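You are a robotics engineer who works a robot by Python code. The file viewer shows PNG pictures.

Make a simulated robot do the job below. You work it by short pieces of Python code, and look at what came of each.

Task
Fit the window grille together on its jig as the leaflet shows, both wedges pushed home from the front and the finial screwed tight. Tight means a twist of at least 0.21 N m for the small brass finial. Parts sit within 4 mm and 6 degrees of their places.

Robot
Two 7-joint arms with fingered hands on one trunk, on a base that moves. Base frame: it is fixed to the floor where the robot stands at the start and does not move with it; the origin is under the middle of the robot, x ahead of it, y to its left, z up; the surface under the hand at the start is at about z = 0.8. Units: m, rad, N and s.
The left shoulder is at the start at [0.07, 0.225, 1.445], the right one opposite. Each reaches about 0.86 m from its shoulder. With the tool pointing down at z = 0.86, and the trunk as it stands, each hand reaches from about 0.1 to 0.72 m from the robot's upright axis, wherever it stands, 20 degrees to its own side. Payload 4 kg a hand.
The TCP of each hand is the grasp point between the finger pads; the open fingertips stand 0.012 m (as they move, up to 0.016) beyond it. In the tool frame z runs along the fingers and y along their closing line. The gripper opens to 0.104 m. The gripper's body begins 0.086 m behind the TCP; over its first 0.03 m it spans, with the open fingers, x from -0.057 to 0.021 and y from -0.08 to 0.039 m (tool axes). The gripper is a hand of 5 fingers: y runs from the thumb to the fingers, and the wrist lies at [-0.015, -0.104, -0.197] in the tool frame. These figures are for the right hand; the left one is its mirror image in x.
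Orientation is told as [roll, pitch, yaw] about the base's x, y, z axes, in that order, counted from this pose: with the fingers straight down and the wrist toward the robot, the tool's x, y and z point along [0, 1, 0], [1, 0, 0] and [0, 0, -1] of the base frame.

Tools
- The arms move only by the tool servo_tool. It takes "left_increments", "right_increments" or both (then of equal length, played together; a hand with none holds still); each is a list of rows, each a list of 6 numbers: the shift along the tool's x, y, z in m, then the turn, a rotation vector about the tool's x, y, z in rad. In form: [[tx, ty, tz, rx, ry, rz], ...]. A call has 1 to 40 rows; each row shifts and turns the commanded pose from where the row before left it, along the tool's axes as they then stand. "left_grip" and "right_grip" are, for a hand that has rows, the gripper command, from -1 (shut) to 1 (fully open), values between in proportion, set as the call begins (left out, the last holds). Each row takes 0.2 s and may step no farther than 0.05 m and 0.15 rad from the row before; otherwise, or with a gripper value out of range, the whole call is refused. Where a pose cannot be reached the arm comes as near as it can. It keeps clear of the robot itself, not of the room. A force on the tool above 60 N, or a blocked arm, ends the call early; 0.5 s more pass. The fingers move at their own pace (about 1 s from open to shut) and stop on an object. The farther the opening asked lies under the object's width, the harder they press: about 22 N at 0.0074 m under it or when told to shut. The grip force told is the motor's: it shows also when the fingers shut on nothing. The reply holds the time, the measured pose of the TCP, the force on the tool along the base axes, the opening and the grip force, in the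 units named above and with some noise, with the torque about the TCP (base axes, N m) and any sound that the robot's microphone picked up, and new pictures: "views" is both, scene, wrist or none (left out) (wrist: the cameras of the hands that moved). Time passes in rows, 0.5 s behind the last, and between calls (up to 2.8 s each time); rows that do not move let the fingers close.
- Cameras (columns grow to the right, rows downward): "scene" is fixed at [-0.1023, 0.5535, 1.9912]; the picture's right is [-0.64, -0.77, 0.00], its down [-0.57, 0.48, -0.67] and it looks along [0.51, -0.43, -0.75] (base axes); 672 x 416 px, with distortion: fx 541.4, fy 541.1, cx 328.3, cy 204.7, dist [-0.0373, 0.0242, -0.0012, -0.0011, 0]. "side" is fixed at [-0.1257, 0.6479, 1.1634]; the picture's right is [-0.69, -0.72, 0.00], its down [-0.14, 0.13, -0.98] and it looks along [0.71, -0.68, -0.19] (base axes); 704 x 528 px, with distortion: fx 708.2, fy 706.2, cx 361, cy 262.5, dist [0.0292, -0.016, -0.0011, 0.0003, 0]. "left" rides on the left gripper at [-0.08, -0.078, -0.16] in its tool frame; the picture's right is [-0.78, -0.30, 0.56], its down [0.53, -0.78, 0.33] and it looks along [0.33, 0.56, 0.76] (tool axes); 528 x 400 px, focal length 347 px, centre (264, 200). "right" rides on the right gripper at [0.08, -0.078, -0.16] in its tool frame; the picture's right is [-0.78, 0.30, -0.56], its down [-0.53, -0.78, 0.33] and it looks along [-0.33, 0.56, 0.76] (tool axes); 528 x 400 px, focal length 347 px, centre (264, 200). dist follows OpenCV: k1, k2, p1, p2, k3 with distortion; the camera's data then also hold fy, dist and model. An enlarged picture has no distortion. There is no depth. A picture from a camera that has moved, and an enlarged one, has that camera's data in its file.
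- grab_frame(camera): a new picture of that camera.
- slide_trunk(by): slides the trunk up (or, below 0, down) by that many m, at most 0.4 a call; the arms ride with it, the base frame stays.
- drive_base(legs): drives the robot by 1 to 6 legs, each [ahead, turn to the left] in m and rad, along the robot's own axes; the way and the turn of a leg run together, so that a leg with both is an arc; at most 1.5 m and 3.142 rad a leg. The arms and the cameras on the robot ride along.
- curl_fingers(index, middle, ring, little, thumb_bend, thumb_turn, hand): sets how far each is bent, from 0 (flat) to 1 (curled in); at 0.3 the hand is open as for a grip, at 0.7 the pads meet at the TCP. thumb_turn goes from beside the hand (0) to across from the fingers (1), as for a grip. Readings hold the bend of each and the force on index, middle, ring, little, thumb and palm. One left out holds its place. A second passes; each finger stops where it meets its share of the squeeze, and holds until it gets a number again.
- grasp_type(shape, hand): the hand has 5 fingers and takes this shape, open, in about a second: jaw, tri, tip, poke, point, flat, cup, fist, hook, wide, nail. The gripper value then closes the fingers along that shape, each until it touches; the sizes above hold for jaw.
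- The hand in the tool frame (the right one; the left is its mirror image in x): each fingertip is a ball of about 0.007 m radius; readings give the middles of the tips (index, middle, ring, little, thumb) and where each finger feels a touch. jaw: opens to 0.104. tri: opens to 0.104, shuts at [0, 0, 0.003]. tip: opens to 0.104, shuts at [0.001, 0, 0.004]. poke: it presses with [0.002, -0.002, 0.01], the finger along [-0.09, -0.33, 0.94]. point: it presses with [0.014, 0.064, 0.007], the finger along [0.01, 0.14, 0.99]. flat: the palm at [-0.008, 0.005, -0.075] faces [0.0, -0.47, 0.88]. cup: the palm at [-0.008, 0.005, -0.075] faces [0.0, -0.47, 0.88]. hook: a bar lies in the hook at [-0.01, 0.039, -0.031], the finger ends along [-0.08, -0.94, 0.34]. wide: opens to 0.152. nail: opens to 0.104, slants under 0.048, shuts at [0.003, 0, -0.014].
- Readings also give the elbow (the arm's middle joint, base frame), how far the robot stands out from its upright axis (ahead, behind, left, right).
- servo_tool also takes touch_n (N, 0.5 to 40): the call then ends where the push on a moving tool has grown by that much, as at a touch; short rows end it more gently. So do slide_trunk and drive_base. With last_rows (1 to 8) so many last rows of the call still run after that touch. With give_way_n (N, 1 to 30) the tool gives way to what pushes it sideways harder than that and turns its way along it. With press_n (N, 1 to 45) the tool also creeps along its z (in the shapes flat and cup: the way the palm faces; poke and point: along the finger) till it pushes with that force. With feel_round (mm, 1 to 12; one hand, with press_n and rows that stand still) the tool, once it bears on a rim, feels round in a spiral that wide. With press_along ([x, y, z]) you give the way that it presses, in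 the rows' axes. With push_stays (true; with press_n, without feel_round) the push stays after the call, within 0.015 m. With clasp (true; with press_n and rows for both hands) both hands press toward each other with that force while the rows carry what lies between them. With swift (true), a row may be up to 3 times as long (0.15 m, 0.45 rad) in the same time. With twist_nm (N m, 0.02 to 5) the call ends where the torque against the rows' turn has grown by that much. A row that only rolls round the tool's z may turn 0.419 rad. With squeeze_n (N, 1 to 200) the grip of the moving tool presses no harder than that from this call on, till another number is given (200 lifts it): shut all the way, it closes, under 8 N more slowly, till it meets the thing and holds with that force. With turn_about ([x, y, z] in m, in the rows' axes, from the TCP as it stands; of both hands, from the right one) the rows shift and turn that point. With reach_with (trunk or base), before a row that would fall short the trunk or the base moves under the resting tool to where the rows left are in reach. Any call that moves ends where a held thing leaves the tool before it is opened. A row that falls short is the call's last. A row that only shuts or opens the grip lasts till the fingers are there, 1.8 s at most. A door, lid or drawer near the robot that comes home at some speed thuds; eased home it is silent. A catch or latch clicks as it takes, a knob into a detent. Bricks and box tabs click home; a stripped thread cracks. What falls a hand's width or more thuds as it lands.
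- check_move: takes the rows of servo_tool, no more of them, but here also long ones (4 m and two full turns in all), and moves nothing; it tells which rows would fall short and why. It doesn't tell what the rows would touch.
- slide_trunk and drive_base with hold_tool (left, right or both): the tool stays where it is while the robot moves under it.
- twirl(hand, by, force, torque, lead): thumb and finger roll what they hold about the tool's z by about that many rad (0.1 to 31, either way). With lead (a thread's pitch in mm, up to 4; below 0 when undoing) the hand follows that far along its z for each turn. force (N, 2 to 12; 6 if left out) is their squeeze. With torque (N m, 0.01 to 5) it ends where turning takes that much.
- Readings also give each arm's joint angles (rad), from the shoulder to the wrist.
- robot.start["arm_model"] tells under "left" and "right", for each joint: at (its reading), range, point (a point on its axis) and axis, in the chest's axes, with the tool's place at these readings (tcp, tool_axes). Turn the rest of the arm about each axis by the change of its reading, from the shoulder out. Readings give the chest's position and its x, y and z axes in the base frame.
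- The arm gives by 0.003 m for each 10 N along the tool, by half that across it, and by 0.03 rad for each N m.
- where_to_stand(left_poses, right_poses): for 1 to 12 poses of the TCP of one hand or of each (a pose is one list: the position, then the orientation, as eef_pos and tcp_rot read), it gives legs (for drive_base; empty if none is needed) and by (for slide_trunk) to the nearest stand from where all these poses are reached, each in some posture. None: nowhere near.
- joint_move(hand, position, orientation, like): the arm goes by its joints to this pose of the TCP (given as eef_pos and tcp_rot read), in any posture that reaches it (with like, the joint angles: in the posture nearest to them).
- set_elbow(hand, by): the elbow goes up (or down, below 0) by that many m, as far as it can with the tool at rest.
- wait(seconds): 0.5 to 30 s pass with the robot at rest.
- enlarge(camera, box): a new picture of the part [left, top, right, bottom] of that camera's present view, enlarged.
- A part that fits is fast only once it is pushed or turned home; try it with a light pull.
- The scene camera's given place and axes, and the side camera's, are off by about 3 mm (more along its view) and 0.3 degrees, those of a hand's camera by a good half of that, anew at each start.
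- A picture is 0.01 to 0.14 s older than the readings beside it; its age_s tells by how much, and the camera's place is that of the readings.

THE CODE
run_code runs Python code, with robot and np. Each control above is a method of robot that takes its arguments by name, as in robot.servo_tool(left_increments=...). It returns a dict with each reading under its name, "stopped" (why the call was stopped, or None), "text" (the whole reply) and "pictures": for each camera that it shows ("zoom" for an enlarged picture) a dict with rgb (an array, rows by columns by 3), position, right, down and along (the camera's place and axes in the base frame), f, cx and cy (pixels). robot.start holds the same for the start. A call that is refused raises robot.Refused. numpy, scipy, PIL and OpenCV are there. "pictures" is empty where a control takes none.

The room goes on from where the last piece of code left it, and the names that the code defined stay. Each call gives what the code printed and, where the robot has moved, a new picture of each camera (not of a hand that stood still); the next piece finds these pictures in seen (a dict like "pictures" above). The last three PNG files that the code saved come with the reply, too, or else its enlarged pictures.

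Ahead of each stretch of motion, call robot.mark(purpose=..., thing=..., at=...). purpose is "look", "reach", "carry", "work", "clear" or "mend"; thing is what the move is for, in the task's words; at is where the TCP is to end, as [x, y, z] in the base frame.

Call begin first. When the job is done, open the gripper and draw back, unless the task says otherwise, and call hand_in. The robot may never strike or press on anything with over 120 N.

Request:
begin()

```text
The code runs in /workdir/runs/start0.
t: 0.0
left_eef_pos: [0.6007, 0.1964, 1.0912]
left_tcp_rot: [0.0, 0.0, 0.001]
left_wrist_force: [-0.4, -0.2, -0.1]
left_ft_torque: [0.0, 0.0, -0.02]
left_width: 0.1036
left_grip_force: 0.0
left_shape: jaw
left_bend: [0.3, 0.3, 0.3, 0.3, 0.3, 0.97]
left_finger forces: [0.0, 0.0, 0.0, 0.0, 0.0, 0.0]
left_fingertips: [[-0.0058, 0.0579, 0.0033], [0.0108, 0.059, 0.0031], [0.0276, 0.0603, 0.0003], [0.0427, 0.0565, -0.0192], [-0.0002, -0.0589, 0.003]]
left_joint angles: [0.447, 0.262, -0.3, 1.698, 0.187, -1.429, 0.325]
left_elbow: [0.2295, 0.3048, 1.1651]
right_eef_pos: [0.4386, -0.2812, 1.1502]
right_tcp_rot: [0.0, -0.001, 0.0]
right_wrist_force: [-0.3, -0.4, 0.6]
right_ft_torque: [0.02, 0.03, 0.03]
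right_width: 0.1034
right_grip_force: 0.0
right_shape: jaw
right_bend: [0.3, 0.3, 0.3, 0.3, 0.3, 0.97]
right_finger forces: [0.0, 0.0, 0.0, 0.0, 0.0, 0.0]
right_fingertips: [[0.0055, 0.0581, 0.0037], [-0.0111, 0.0591, 0.0038], [-0.0285, 0.0592, -0.0001], [-0.0435, 0.0576, -0.0186], [-0.0002, -0.0591, 0.0012]]
right_joint angles: [0.049, 0.644, -0.033, 2.33, 0.497, -1.607, 0.447]
right_elbow: [0.1012, -0.4217, 1.1818]
trunk travel left (down, up): [-0.94, 0.0]
robot x, y, heading: [0.0006, 0.0006, -0.001]
stands out: [0.676, 0.27, 0.372, 0.499]
chest position: [-0.0, -0.0004, 1.4444]
chest axes: [[1.0, 0.0, -0.0002], [0.0, 1.0, 0.0001], [0.0002, -0.0001, 1.0]]
at 0 s; pictures: scene, right, left, side
```

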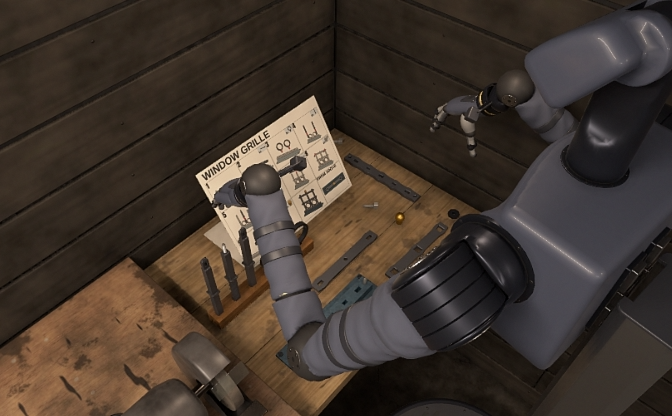

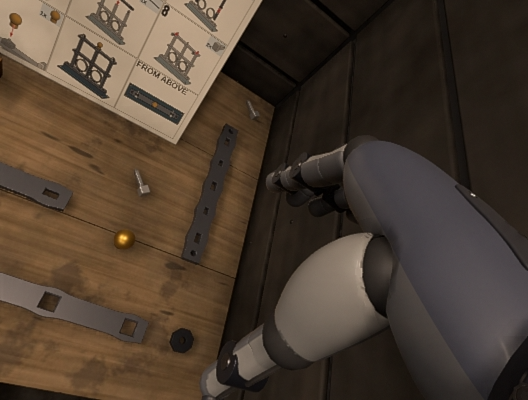

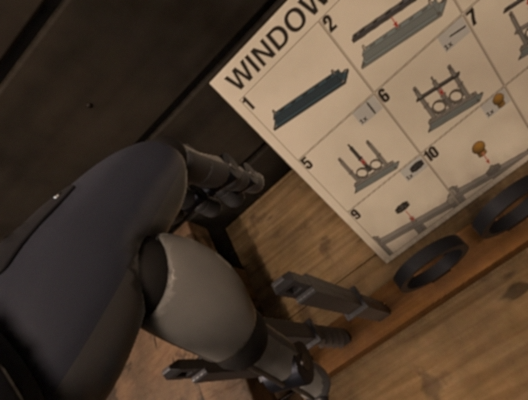

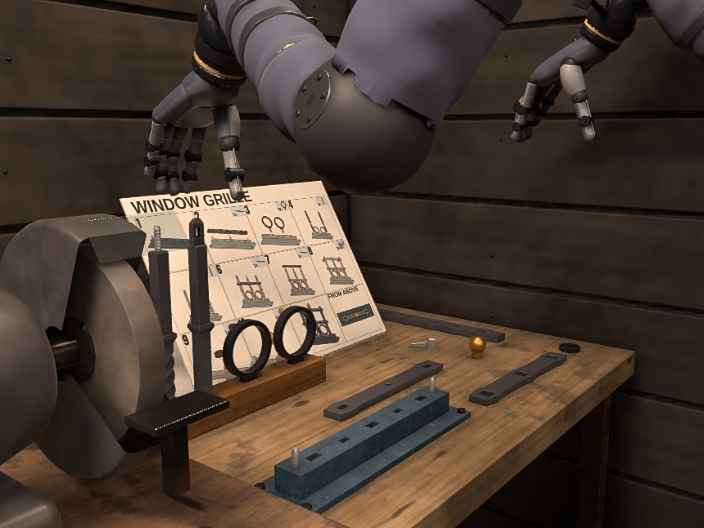

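```python
import os, json
from PIL import Image
print(robot.start.keys())
for k,v in robot.start['pictures'].items():
    print(k,{a:(b if a!='rgb' else b.shape) for a,b in v.items()})
def zoom(cam,box,name):
    r=robot.enlarge(camera=cam,box=box)
    p=r['pictures']['zoom']
    Image.fromarray(np.asarray(p['rgb']).astype('uint8')).save(name)
    return p
z1=zoom('side',[110,170,400,390],'a.png')
z2=zoom('scene',[185,85,365,265],'b.png')
z3=zoom('left',[200,0,528,280],'c.png')
print(z1['rgb'].shape, {a:b for a,b in z1.items() if a!='rgb'})
print(robot.start['arm_model'])
```

```text
dict_keys(['stopped', 'text', 't', 'left_eef_pos', 'left_tcp_rot', 'left_wrist_force', 'left_ft_torque', 'left_width', 'left_grip_force', 'left_shape', 'left_bend', 'left_finger forces', 'left_fingertips', 'left_joint angles', 'left_elbow', 'right_eef_pos', 'right_tcp_rot', 'right_wrist_force', 'right_ft_torque', 'right_width', 'right_grip_force', 'right_shape', 'right_bend', 'right_finger forces', 'right_fingertips', 'right_joint angles', 'right_elbow', 'trunk travel left (down, up)', 'robot x, y, heading', 'stands out', 'chest position', 'chest axes', 'pictures', 'arm_model'])
scene {'position': array([-0.1023,  0.5535,  1.9912]), 'right': array([-0.6425, -0.7663,  0.    ]), 'down': array([-0.5713,  0.479 , -0.6665]), 'along': array([ 0.5107, -0.4282, -0.7455]), 'f': 541.4, 'cx': 328.3, 'cy': 204.7, 'fy': 541.1, 'dist': array([-0.0373,  0.0242, -0.0012, -0.0011,  0.    ]), 'model': 'radial', 'age_s': 0.041, 'rgb': (416, 672, 3)}
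right {'position': array([ 0.3604, -0.2022,  1.3105]), 'right': array([ 0.2948, -0.7767,  0.5566]), 'down': array([-0.7771, -0.5339, -0.3334]), 'along': array([ 0.5561, -0.3343, -0.7609]), 'f': 347.4, 'cx': 264.0, 'cy': 200.0, 'age_s': 0.028, 'rgb': (400, 528, 3)}
left {'position': array([0.5212, 0.1152, 1.252 ]), 'right': array([-0.2966, -0.7764, -0.5561]), 'down': array([-0.777 ,  0.5347, -0.3323]), 'along': array([ 0.5553,  0.3334, -0.7619]), 'f': 347.4, 'cx': 264.0, 'cy': 200.0, 'age_s': 0.027, 'rgb': (400, 528, 3)}
side {'position': array([-0.1257,  0.6479,  1.1634]), 'right': array([-0.6924, -0.7215,  0.    ]), 'down': array([-0.1365,  0.131 , -0.982 ]), 'along': array([ 0.7085, -0.6799, -0.1891]), 'f': 708.2, 'cx': 361.0, 'cy': 262.5, 'fy': 706.2, 'dist': array([ 0.0292, -0.016 , -0.0011,  0.0003,  0.    ]), 'model': 'radial', 'age_s': 0.035, 'rgb': (528, 704, 3)}
(525, 704, 3) {'position': array([-0.1257,  0.6479,  1.1634]), 'right': array([-0.6924, -0.7215,  0.    ]), 'down': array([-0.1365,  0.131 , -0.982 ]), 'along': array([ 0.7085, -0.6799, -0.1891]), 'f': 1685.5, 'cx': 603.3, 'cy': 220.5, 'age_s': 0.035}
{'left': {'at': [0.44733, 0.26093, -0.30072, 1.69786, 0.18605, -1.42925, 0.3255], 'range': [[-1.15192, 2.96706], [-0.40143, 2.56563], [-2.56563, 2.56563], [0.03491, 2.51327], [-2.86234, 2.86234], [-2.00713, 2.00713], [-3.00197, 3.00197]], 'point': [[0.0698, 0.1551, 0.0001], [0.0698, 0.2251, 0.0001], [0.1112, 0.2506, -0.0862], [0.2256, 0.3045, -0.2805], [0.3189, 0.2775, -0.252], [0.4947, 0.2108, -0.1568], [0.5278, 0.2108, -0.2007]], 'axis': [[0.0, -1.0, 0.0001], [0.9015, 0.0, 0.4327], [-0.4181, -0.258, 0.871], [-0.1603, -0.9228, -0.3503], [-0.834, 0.3165, -0.4521], [-0.2553, -0.9475, -0.1924], [-0.602, 0.0, 0.7985]], 'slides': [False, False, False, False, False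, False, False], 'tcp': [0.5992, 0.1958, -0.354], 'tool_axes': [[0.0, 1.0, -0.0001], [1.0, 0.0, 0.0002], [0.0002, -0.0001, -1.0]]}, 'right': {'at': [0.04835, 0.6435, -0.03246, 2.33054, 0.49812, -1.6071, 0.44733], 'range': [[-1.15192, 2.96706], [-0.40143, 2.56563], [-2.56563, 2.56563], [0.03491, 2.51327], [-2.86234, 2.86234], [-2.00713, 2.00713], [-3.00197, 3.00197]], 'point': [[0.0698, -0.1549, 0.0001], [0.0698, -0.2249, 0.0001], [0.0736, -0.2843, -0.079], [0.1025, -0.4224, -0.263], [0.1861, -0.3879, -0.2175], [0.3332, -0.2968, -0.0971], [0.3663, -0.2968, -0.141]], 'axis': [[0.0, -1.0, 0.0001], [-0.9988, 0.0, -0.0485], [0.0388, -0.6, -0.799], [0.0034, -0.7996, 0.6006], [0.6978, 0.4321, 0.5713], [0.3453, -0.9017, 0.2603], [0.6019, -0.0001, -0.7986]], 'slides': [False, False, False, False, False, False, False], 'tcp': [0.4376, -0.2818, -0.2943], 'tool_axes': [[0.0001, 1.0, 0.0], [1.0, -0.0001, 0.0], [0.0, 0.0, -1.0]]}}
at 0 s; pictures: a.png, b.png, c.png
```

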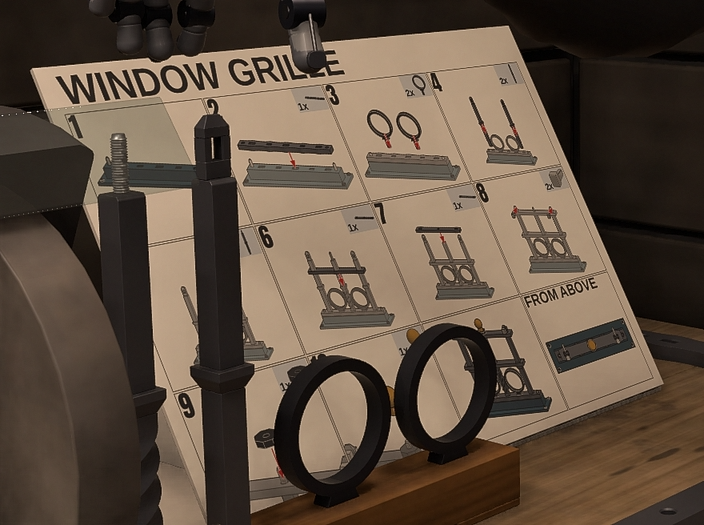

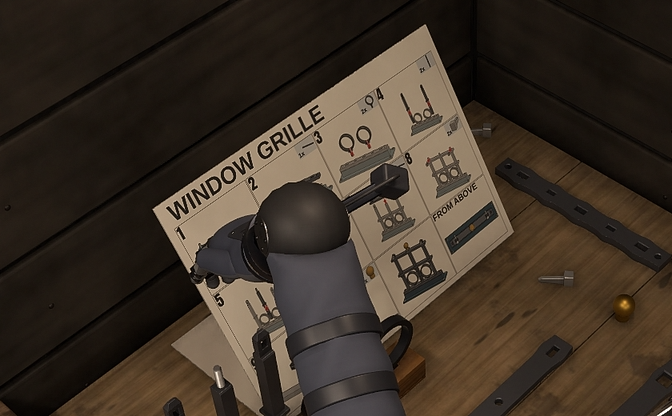

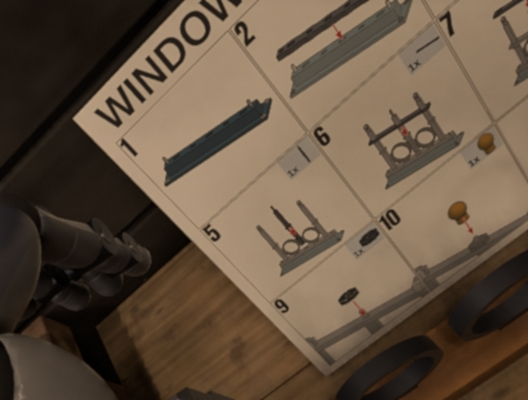

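```python
z1=zoom('side',[195,195,295,270],'a.png')
z2=zoom('side',[270,185,370,260],'b.png')
z3=zoom('side',[205,245,305,320],'c.png')
```

```text
at 0 s; pictures: a.png, b.png, c.png
```

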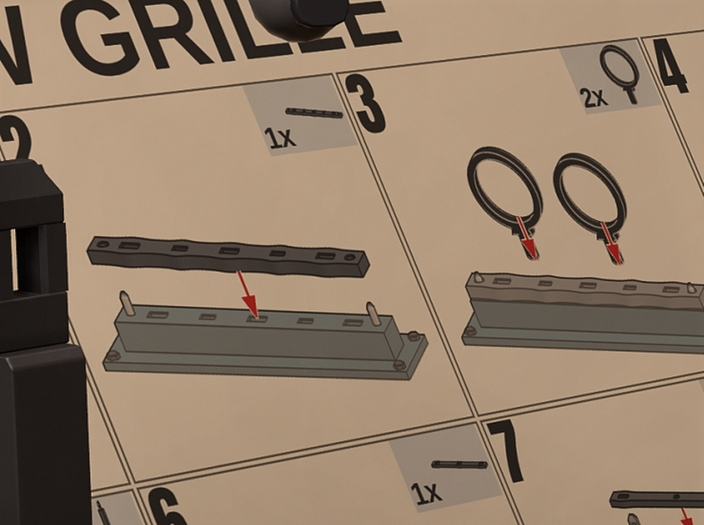

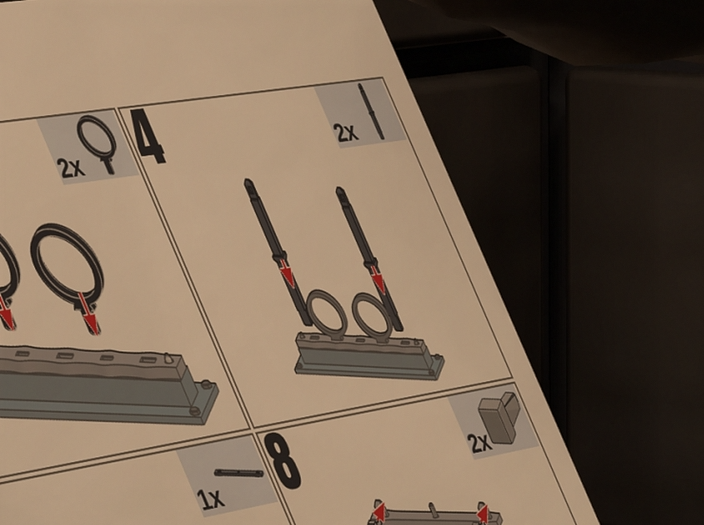

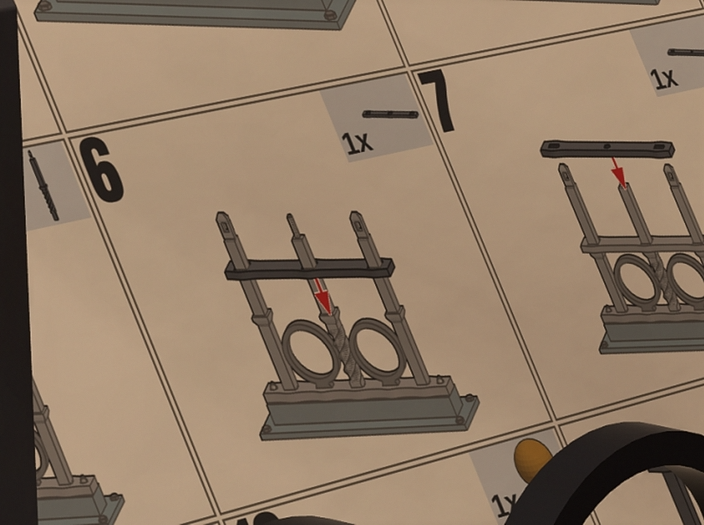

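```python
z1=zoom('side',[275,235,375,310],'a.png')
z2=zoom('side',[290,280,390,355],'b.png')
z3=zoom('right',[40,0,240,150],'c.png')
```

```text
at 0 s; pictures: a.png, b.png, c.png
```

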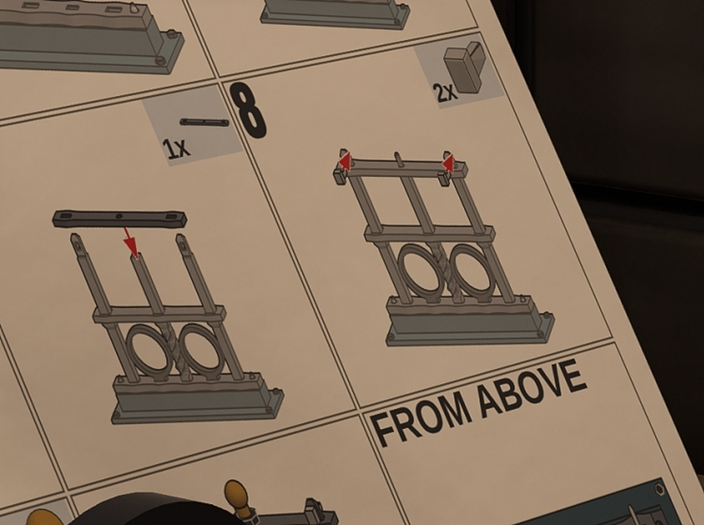

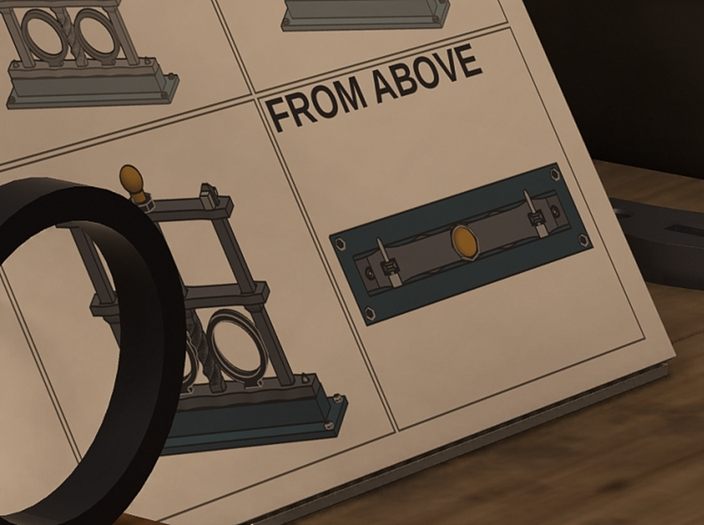

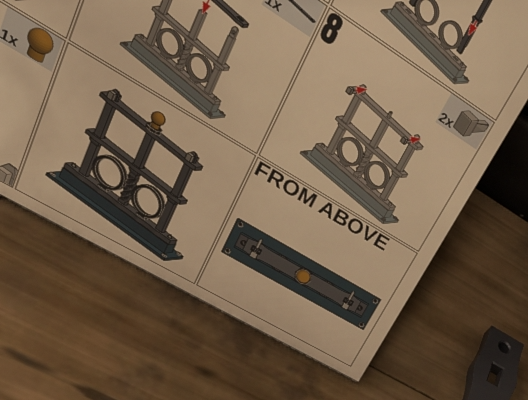

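```python
z1=zoom('side',[240,350,500,528],'a.png')
z2=zoom('side',[370,280,630,430],'b.png')
z3=zoom('scene',[300,130,480,300],'c.png')
```

```text
at 0 s; pictures: a.png, b.png, c.png
```

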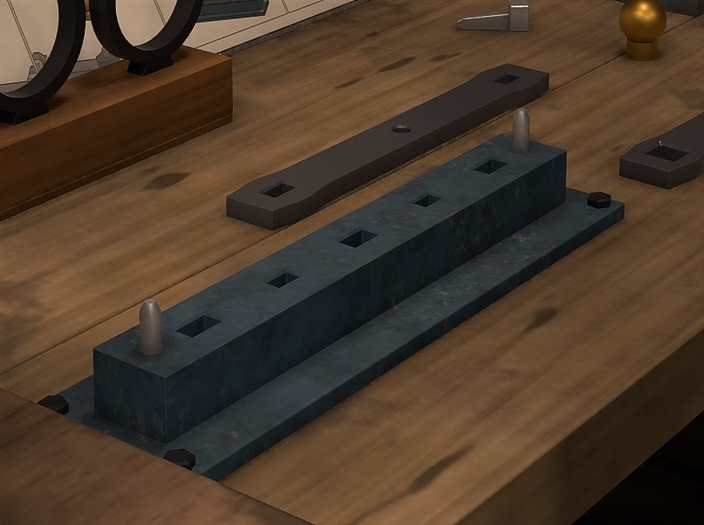

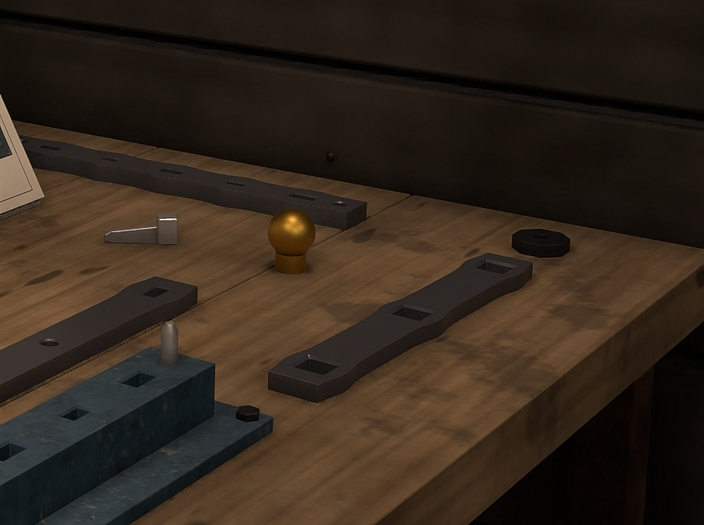

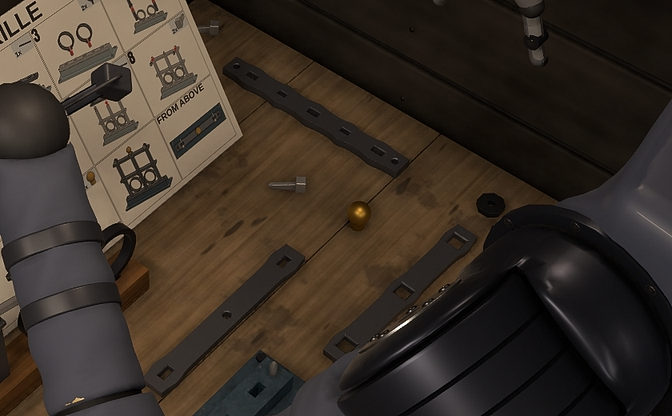

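```python
z1=zoom('scene',[185,215,335,335],'a.png')
z2=zoom('right',[90,80,290,280],'b.png')
z3=zoom('right',[0,200,220,370],'c.png')
```

```text
at 0 s; pictures: a.png, b.png, c.png
```

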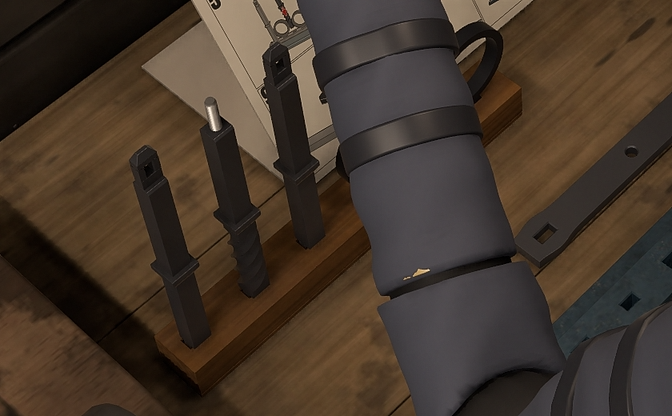

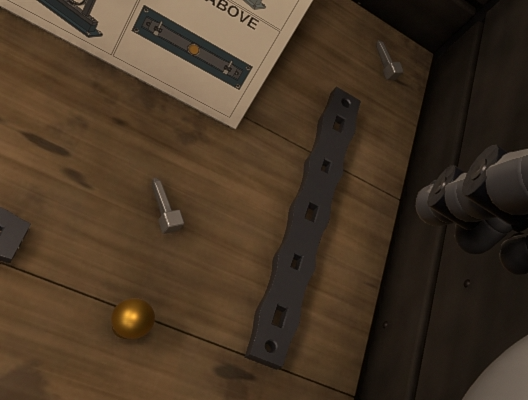

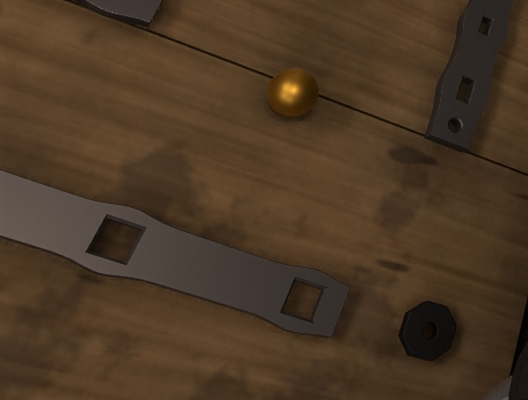

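```python
import cv2
from scipy.spatial.transform import Rotation as Rot
from scipy.optimize import least_squares
np.set_printoptions(precision=4,suppress=True,linewidth=150)
def camR(p): return np.array([p['right'],p['down'],p['along']],float)
def ray(p,uv):
    u,v=uv
    if p.get('dist') is not None and 'dist' in p:
        K=np.array([[p['f'],0,p['cx']],[0,p.get('fy',p['f']),p['cy']],[0,0,1]])
        x,y=cv2.undistortPoints(np.array([[[u,v]]],float),K,np.array(p['dist'],float))[0,0]
    else:
        x=(u-p['cx'])/p['f']; y=(v-p['cy'])/p.get('fy',p['f'])
    d=camR(p).T@np.array([x,y,1.]); return np.array(p['position'],float),d/np.linalg.norm(d)
def proj(p,X):
    X=np.atleast_2d(np.array(X,float)); c=(X-p['position'])@camR(p).T
    x=c[:,0]/c[:,2]; y=c[:,1]/c[:,2]
    if 'dist' in p and p['dist'] is not None:
        k1,k2,p1,p2,k3=p['dist']; r2=x*x+y*y; s=1+k1*r2+k2*r2*r2+k3*r2**3
        x,y=x*s+2*p1*x*y+p2*(r2+2*x*x), y*s+p1*(r2+2*y*y)+2*p2*x*y
    return np.stack([p['f']*x+p['cx'],p.get('fy',p['f'])*y+p['cy']],1)
def onz(p,uv,z):
    o,d=ray(p,uv); return o+d*(z-o[2])/d[2]
def tri(*obs):
    A=np.zeros((3,3));b=np.zeros(3);rs=[]
    for p,uv in obs:
        o,d=ray(p,uv);M=np.eye(3)-np.outer(d,d);A+=M;b+=M@o;rs.append((o,M))
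    X=np.linalg.solve(A,b); return X,[round(float(np.linalg.norm(M@(X-o))*1000),1) for o,M in rs]
def bright(rgb,g=0.6):
    a=np.asarray(rgb).astype(float)/255; return (np.clip(a,0,1)**g*255).astype('uint8')
Z={}
def zoom(cam,box,name,g=0.65):
    r=robot.enlarge(camera=cam,box=[int(b) for b in box])
    p=r['pictures']['zoom']; Z[name]=p
    Image.fromarray(bright(p['rgb'],g)).save(name+'.png')
    return p
S0=robot.start['pictures']
# rough positions
pts={'finial':[('side',(477.5,344)),('scene',(400,217)),('right',(124,239))],
'washer':[('side',(569,346)),('scene',(453.5,213.5)),('right',(181,341))],
'wedgeAhead':[('side',(432,343)),('scene',(376.5,204.5)),('right',(144,189))],
}
for k,v in pts.items(): print(k,tri(*[(S0[c],uv) for c,uv in v]))
zoom('side',[255,425,375,515],'s_jigL');zoom('side',[370,360,490,450],'s_jigR');zoom('scene',[270,265,400,370],'c_jig')
```

```text
finial (array([ 0.5301, -0.2417,  0.8214]), [1.7, 2.6, 2.2])
washer (array([ 0.4471, -0.3809,  0.8066]), [2.3, 2.5, 3.3])
wedgeAhead (array([ 0.6167, -0.2308,  0.807 ]), [2.2, 4.0, 2.4])
at 0 s; pictures: s_jigL.png, s_jigR.png, c_jig.png
```

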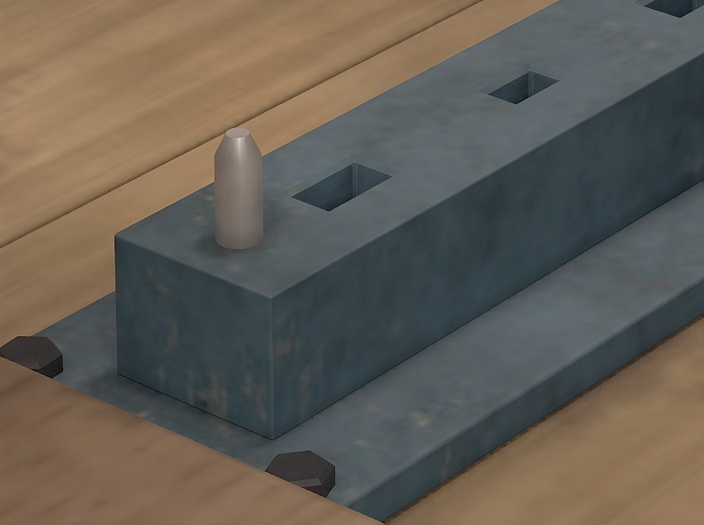

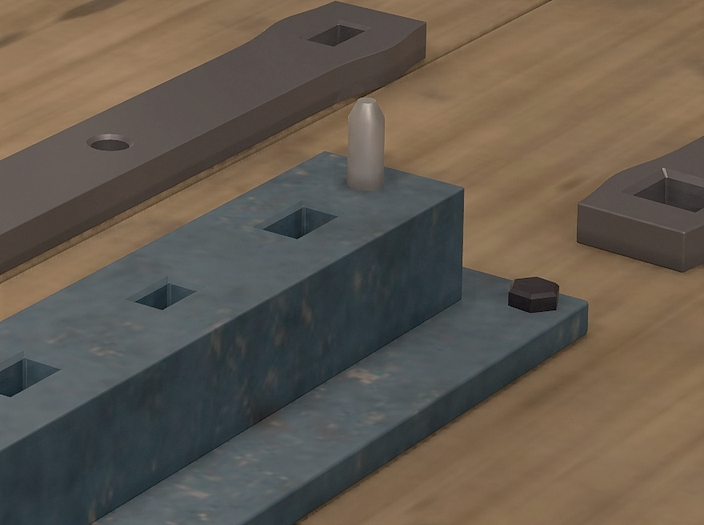

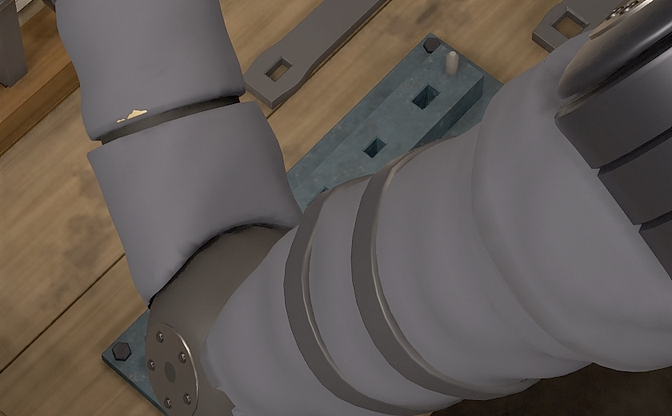

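```python
zoom('right',[170,110,290,270],'r_rail');zoom('scene',[335,145,435,210],'c_rail');zoom('side',[370,295,520,365],'s_rail')
```

```text
at 0 s; pictures: r_rail.png, c_rail.png, s_rail.png
```

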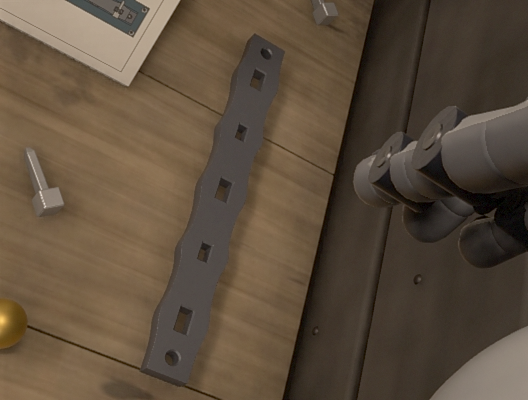

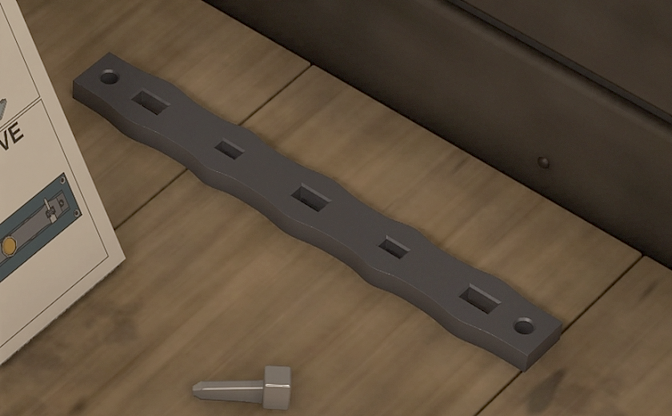

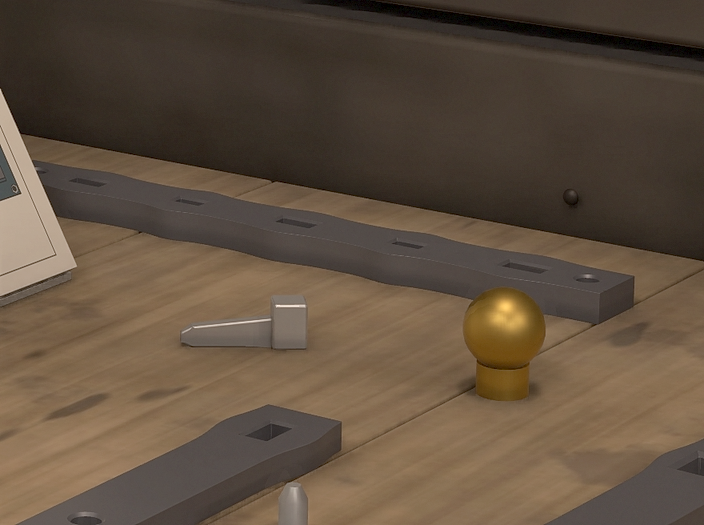

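```python
zoom('right',[85,295,205,385],'r_mid');zoom('scene',[375,195,475,280],'c_mid');zoom('side',[465,330,595,415],'s_mid')
```

```text
at 0 s; pictures: r_mid.png, c_mid.png, s_mid.png
```

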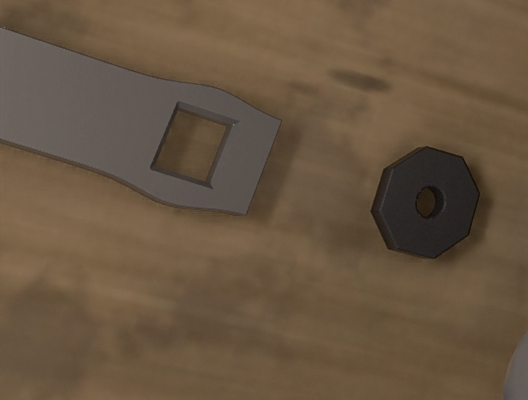

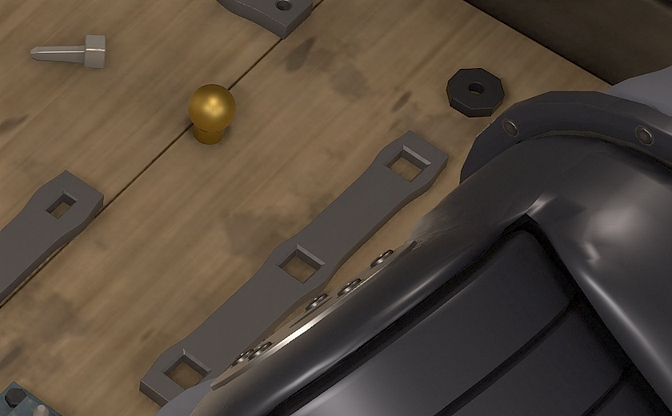

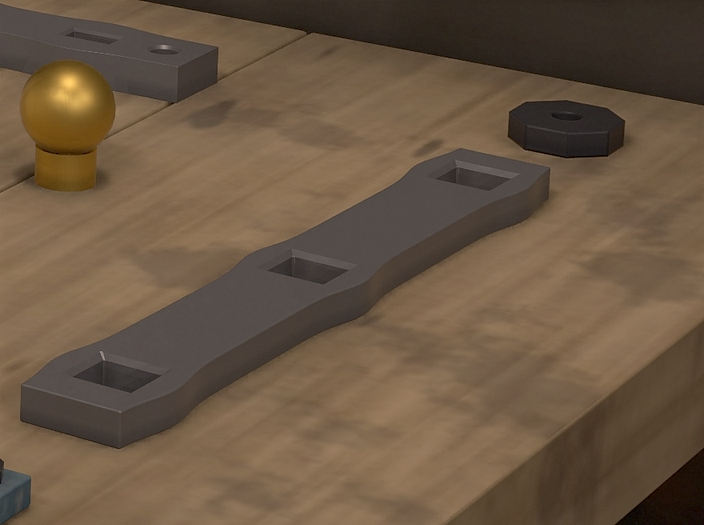

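```python
zoom('right',[0,150,160,260],'r_top');zoom('scene',[305,195,415,300],'c_top');zoom('side',[315,335,455,425],'s_top')
```

```text
at 0 s; pictures: r_top.png, c_top.png, s_top.png
```

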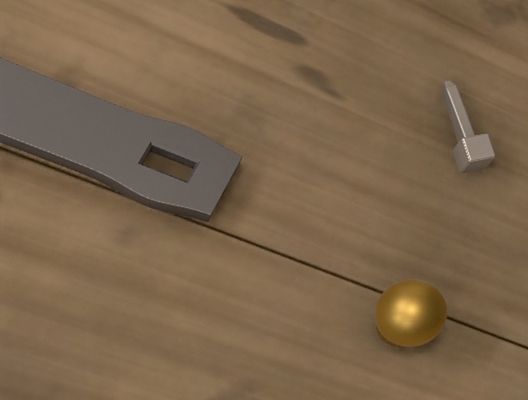

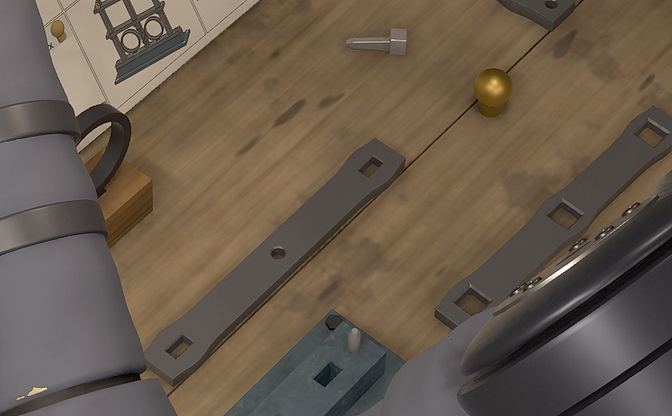

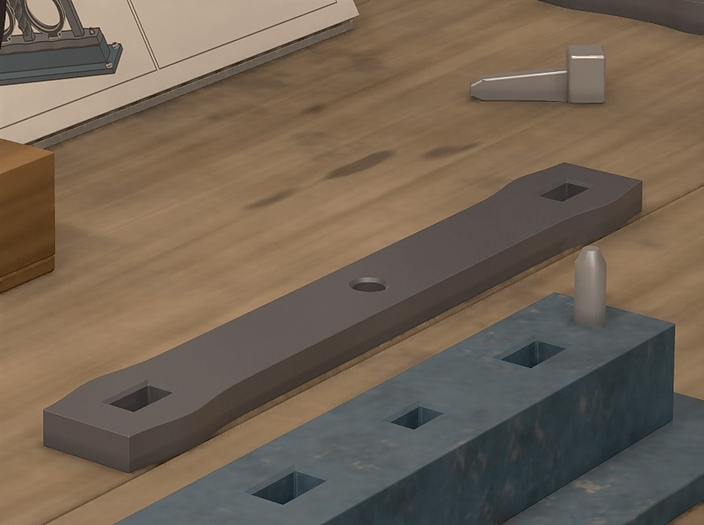

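```python
zoom('side',[205,290,345,400],'s_ring');zoom('side',[120,205,290,335],'s_bar');zoom('scene',[190,220,290,330],'c_bar')
```

```text
at 0 s; pictures: s_ring.png, s_bar.png, c_bar.png
```

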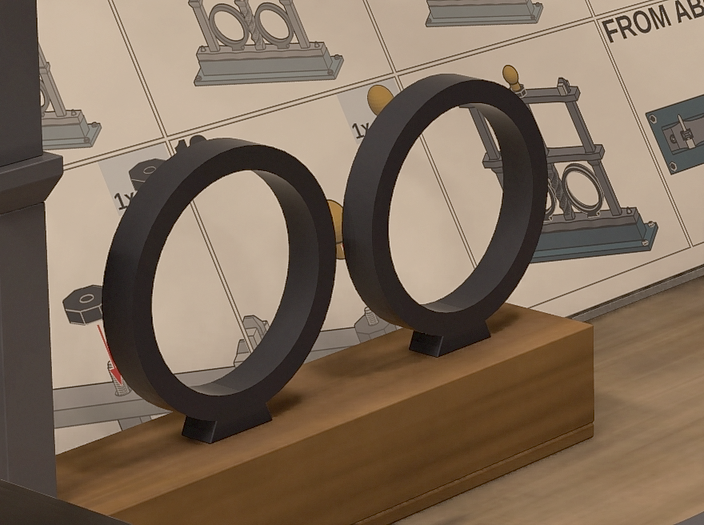

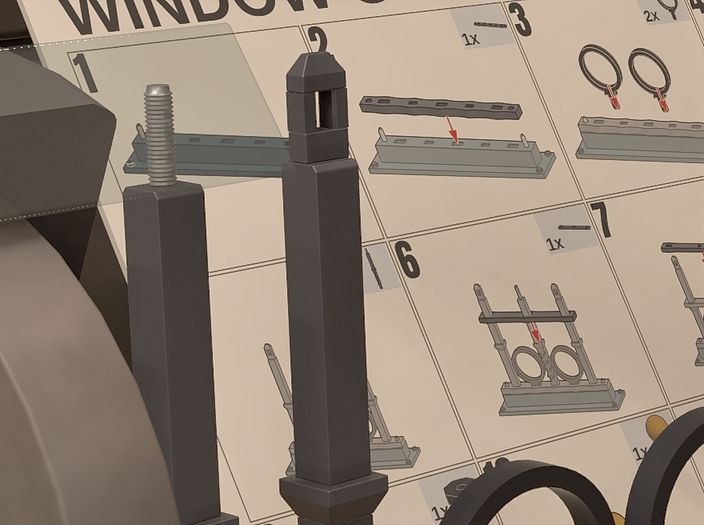

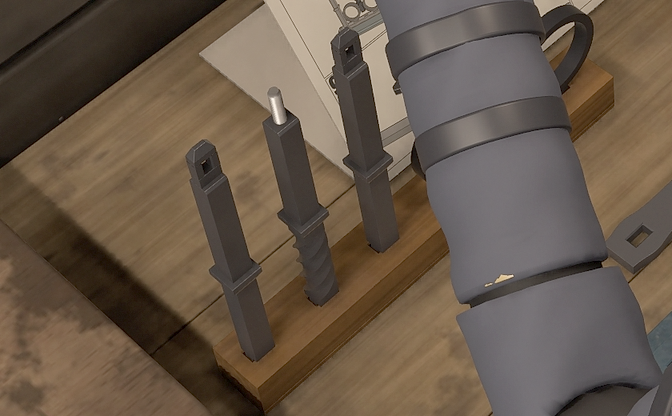

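```python
zoom('left',[260,170,528,390],'l_rack');zoom('right',[215,75,295,140],'r_w2');zoom('scene',[315,120,375,165],'c_w2')
```

```text
at 0 s; pictures: l_rack.png, r_w2.png, c_w2.png
```

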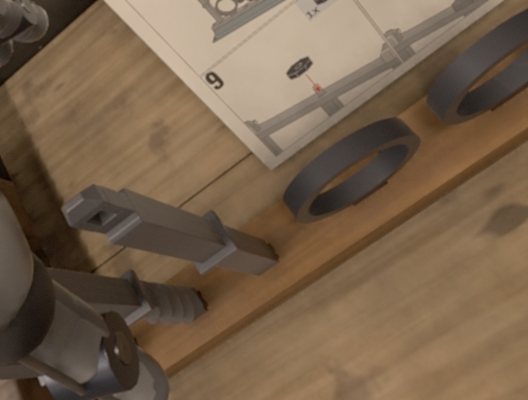

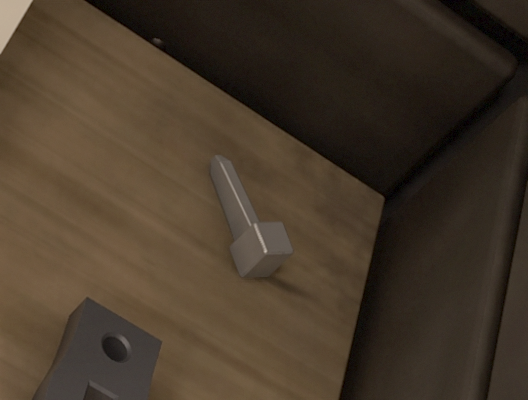

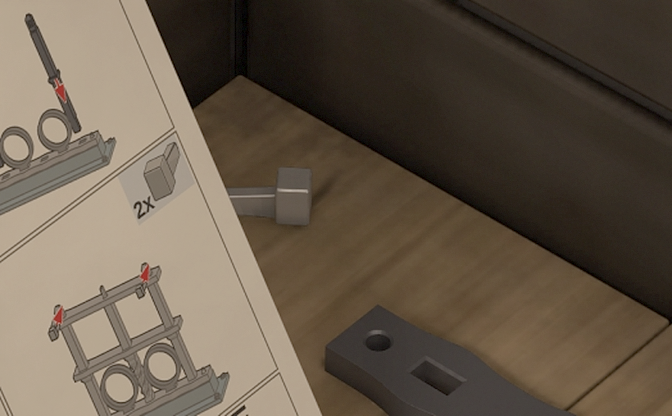

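```python
OBS={
'br_h0':{'r_rail':(172,357.5),'c_rail':(524,326),'s_rail':(586.5,278)},
'br_h1':{'r_rail':(266,54),'c_rail':(109,76.5),'r_w2':(116,347),'c_w2':(377.5,340)},
'br_c':{'r_rail':(222.5,189.5),'c_rail':(310.5,198),'s_rail':(296,223)},
'br_nl':{'c_rail':(528,353),'s_rail':(599,293)},
'br_nr':{'r_rail':(184,384),'c_rail':(561,321),'s_rail':(634,276)},
'br_fl':{'r_w2':(87,297),'c_w2':(326,345)},
'br_fr':{'r_w2':(162,343),'c_w2':(379,305)},
'fin':{'s_rail':(504,329),'s_mid':(68,107),'c_mid':(212,107),'c_top':(493,88),'r_top':(411,313.5)},
'wash':{'r_mid':(429.5,201.5),'c_mid':(476,88),'s_mid':(566,116)},
'mr_R':{'r_mid':(194.8,145),'c_mid':(409.5,163.5),'s_mid':(477,176)},
'mr_C':{'c_mid':(300,265.5),'s_mid':(311,268)},
'mr_L':{'c_mid':(186,371),'s_mid':(118,376)},
'mr_Rf':{'r_mid':(281,121),'c_mid':(411,130),'s_mid':(459,148)},
'mr_Rn':{'r_mid':(247,215),'c_mid':(448,154),'s_mid':(550,168)},
'mr_Lf':{'c_mid':(139,381),'s_mid':(21,384)},
'tr_R':{'r_top':(169,163),'c_top':(371,167),'s_top':(565,192)},
'tr_C':{'c_top':(278.5,253),'s_top':(367.5,284)},
'tr_L':{'c_top':(179,347),'s_top':(138,397)},
'tr_Rf':{'r_top':(241,158),'c_top':(376,138),'s_top':(565,162)},
'tr_Rn':{'r_top':(210,215),'c_top':(405,156),'s_top':(642,181)},
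'tr_Ln':{'s_top':(130,436),'c_top':(174,378)},
'pinR':{'s_jigR':(367,100),'s_top':(591,249),'c_top':(355,331),'c_jig':(452,54)},
'jR':{'s_jigR':(300,221),'s_top':(534,353),'c_top':(327,374),'c_jig':(426,97)},
'jrR':{'s_jigR':(165,295),'s_top':(416,416),'c_jig':(374,147)},
'boltLf':{'s_jigL':(30,345),'c_jig':(121,350)},
'barA_top':{'s_bar':(316,55),'c_bar':(345,30)},
'stud_top':{'s_bar':(158,87),'c_bar':(275,90)},
'w1_tip':{'s_rail':(182,338),'c_rail':(193,391),'r_top':(448,84)},
'w1_head':{'s_rail':(289,301),'c_rail':(278,376),'r_top':(479,148)},
'w2_head':{'c_w2':(294,179),'r_w2':(274,238)},
}
CAM={'s':'side','c':'scene','r':'right','l':'left'}
SIG={'side':(0.003,0.005),'scene':(0.003,0.005),'right':(0.0018,0.003),'left':(0.0018,0.003)}
COR={c:np.zeros(6) for c in SIG}
def corr(p,c,d=None):
    d=COR[c] if d is None else d
    R=camR(p); q=dict(p)
    q['position']=np.array(p['position'])+R.T@d[:3]
    R2=Rot.from_rotvec(d[3:]).as_matrix().T@R
    q['right'],q['down'],q['along']=R2
    return q
def P(name): return corr(Z[name],CAM[name[0]])
def bundle(OBS,extra=None,verbose=True):
    names=list(OBS); cams=list(SIG)
    X0=np.array([tri(*[(P(k),uv) for k,uv in OBS[n].items()])[0] for n in names])
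    def f(x,detail=False):
        D={c:x[6*i:6*i+6] for i,c in enumerate(cams)}
        X=x[24:].reshape(-1,3); r=[]; cache={}; det={}
        for c in cams:
            s=np.array([SIG[c][0]]*3+[SIG[c][1]]*3); s[2]*=1.5
            r+=list(D[c]/s)
        for n,Xi in zip(names,X):
            for k,uv in OBS[n].items():
                if k not in cache: cache[k]=corr(Z[k],CAM[k[0]],D[CAM[k[0]]])
                p=cache[k]; e=(proj(p,Xi)[0]-uv)
                dist=np.linalg.norm(Xi-p['position']); 
                sig=np.hypot(1.2, (0.0005 if k[0] in 'lr' else 0.0002)*p['f']/dist)
                r+=list(e/sig); det[(n,k)]=e
        if extra: r+=list(extra(dict(zip(names,X))))
        return det if detail else np.array(r)
    x0=np.concatenate([COR[c] for c in cams]+[X0.ravel()])
    s=least_squares(f,x0,x_scale=0.001,loss='soft_l1',f_scale=2)
    for i,c in enumerate(cams): COR[c]=s.x[6*i:6*i+6]
    PT=dict(zip(names,s.x[24:].reshape(-1,3)))
    det=f(s.x,True)
    if verbose:
        for c in cams: print(c,COR[c])
        for n in names: print(n,PT[n],{k:np.round(det[(n,k)],1).tolist() for k in OBS[n]})
    return PT
def extra(P_):
    r=[]
    for grp in (['br_h0','br_h1','br_c','br_nl','br_nr','br_fl','br_fr'],['mr_R','mr_C','mr_L','mr_Rf','mr_Rn','mr_Lf'],['tr_R','tr_C','tr_L','tr_Rf','tr_Rn','tr_Ln'],['jR','jrR']):
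        z=np.array([P_[g][2] for g in grp]); r+=list((z-z.mean())/0.0003)
    return r
PT=bundle(OBS,extra)
```

```text
side [ 0.0003  0.0007  0.0037  0.002   0.0036 -0.0006]
scene [ 0.0007  0.0004 -0.0028 -0.0018  0.0005  0.0014]
right [-0.0002 -0.0004 -0.0003 -0.0004 -0.0013 -0.0008]
left [-0. -0.  0. -0.  0.  0.]
br_h0 [ 0.563  -0.3398  0.8127] {'r_rail': [-0.1, 0.0], 'c_rail': [-0.4, -0.4], 's_rail': [0.3, 0.5]}
br_h1 [ 0.813  -0.3042  0.8127] {'r_rail': [0.3, -0.4], 'c_rail': [0.0, -0.2], 'r_w2': [-0.2, 0.3], 'c_w2': [-0.0, 0.2]}
br_c [ 0.6869 -0.3215  0.8126] {'r_rail': [0.4, 0.8], 'c_rail': [-0.4, 0.5], 's_rail': [-0.2, -0.7]}
br_nl [ 0.5498 -0.3288  0.8126] {'c_rail': [-0.2, 0.3], 's_rail': [0.2, -0.7]}
br_nr [ 0.553  -0.3547  0.8127] {'r_rail': [1.7, -0.8], 'c_rail': [0.8, 1.5], 's_rail': [-0.6, 0.0]}
br_fl [ 0.8226 -0.289   0.8127] {'r_w2': [0.2, 0.4], 'c_w2': [-0.2, 0.1]}
br_fr [ 0.826  -0.3165  0.8126] {'r_w2': [-0.4, 0.1], 'c_w2': [0.0, -0.3]}
fin [ 0.5267 -0.2409  0.8232] {'s_rail': [0.4, -0.6], 's_mid': [-0.3, 0.7], 'c_mid': [0.1, 0.5], 'c_top': [0.2, -0.8], 'r_top': [-0.1, -0.4]}
wash [ 0.4448 -0.3813  0.8087] {'r_mid': [-0.2, -0.3], 'c_mid': [-0.1, -0.2], 's_mid': [0.3, 0.1]}
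mr_R [ 0.4305 -0.3063  0.8103] {'r_mid': [0.7, 3.4], 'c_mid': [-0.8, 0.0], 's_mid': [-0.9, 0.1]}
mr_C [ 0.4196 -0.2054  0.8103] {'c_mid': [1.1, -0.2], 's_mid': [-0.6, 0.5]}
mr_L [ 0.4096 -0.1056  0.8101] {'c_mid': [0.4, 1.1], 's_mid': [-0.3, -1.4]}
mr_Rf [ 0.4475 -0.3258  0.8103] {'r_mid': [0.0, -0.8], 'c_mid': [-1.5, -0.4], 's_mid': [1.3, 0.3]}
mr_Rn [ 0.4201 -0.3292  0.8102] {'r_mid': [-0.2, -1.0], 'c_mid': [0.8, 0.6], 's_mid': [0.0, -0.6]}
mr_Lf [ 0.4218 -0.0823  0.8104] {'c_mid': [0.7, -0.4], 's_mid': [-0.4, 0.7]}
tr_R [ 0.5374 -0.1322  0.8102] {'r_top': [-0.9, 0.2], 'c_top': [0.1, -0.8], 's_top': [0.0, -0.8]}
tr_C [ 0.5235 -0.0328  0.8104] {'c_top': [-0.6, -0.7], 's_top': [0.3, 0.7]}
tr_L [0.5083 0.0672 0.8104] {'c_top': [-0.6, -0.4], 's_top': [0.3, 0.4]}
tr_Rf [ 0.5542 -0.152   0.8104] {'r_top': [0.1, -0.4], 'c_top': [-0.6, -0.3], 's_top': [0.5, 0.6]}
tr_Rn [ 0.5274 -0.156   0.8103] {'r_top': [0.5, -0.7], 'c_top': [0.5, 1.5], 's_top': [-0.0, -0.4]}
tr_Ln [0.4917 0.0852 0.8103] {'s_top': [0.3, -0.2], 'c_top': [-0.6, 0.1]}
pinR [ 0.423  -0.008   0.8536] {'s_jigR': [0.0, 0.6], 's_top': [0.1, -0.6], 'c_top': [-0.6, 0.0], 'c_jig': [0.4, -0.0]}
jR [0.4189 0.0178 0.8344] {'s_jigR': [0.5, 0.4], 's_top': [-0.4, -0.2], 'c_top': [0.3, 0.1], 'c_jig': [-0.6, -0.3]}
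jrR [0.4119 0.0674 0.8343] {'s_jigR': [-0.4, -0.3], 's_top': [0.2, 0.2], 'c_jig': [0.4, 0.2]}
boltLf [0.413  0.2659 0.8139] {'s_jigL': [-0.4, -0.0], 'c_jig': [0.9, 0.0]}
barA_top [0.6048 0.21   1.0567] {'s_bar': [0.2, 0.0], 'c_bar': [-0.3, 0.0]}
stud_top [0.5959 0.2652 1.0535] {'s_bar': [0.2, 0.0], 'c_bar': [-0.3, 0.0]}
w1_tip [ 0.6382 -0.2018  0.8029] {'s_rail': [-0.6, 0.3], 'c_rail': [0.7, -0.8], 'r_top': [-0.8, 0.2]}
w1_head [ 0.6113 -0.2284  0.8168] {'s_rail': [0.1, 0.2], 'c_rail': [0.1, -0.5], 'r_top': [-0.4, -0.2]}
w2_head [ 0.8904 -0.3333  0.8173] {'c_w2': [-0.0, -0.1], 'r_w2': [-0.2, 0.1]}
at 0 s; pictures: none, as the robot has not moved
```

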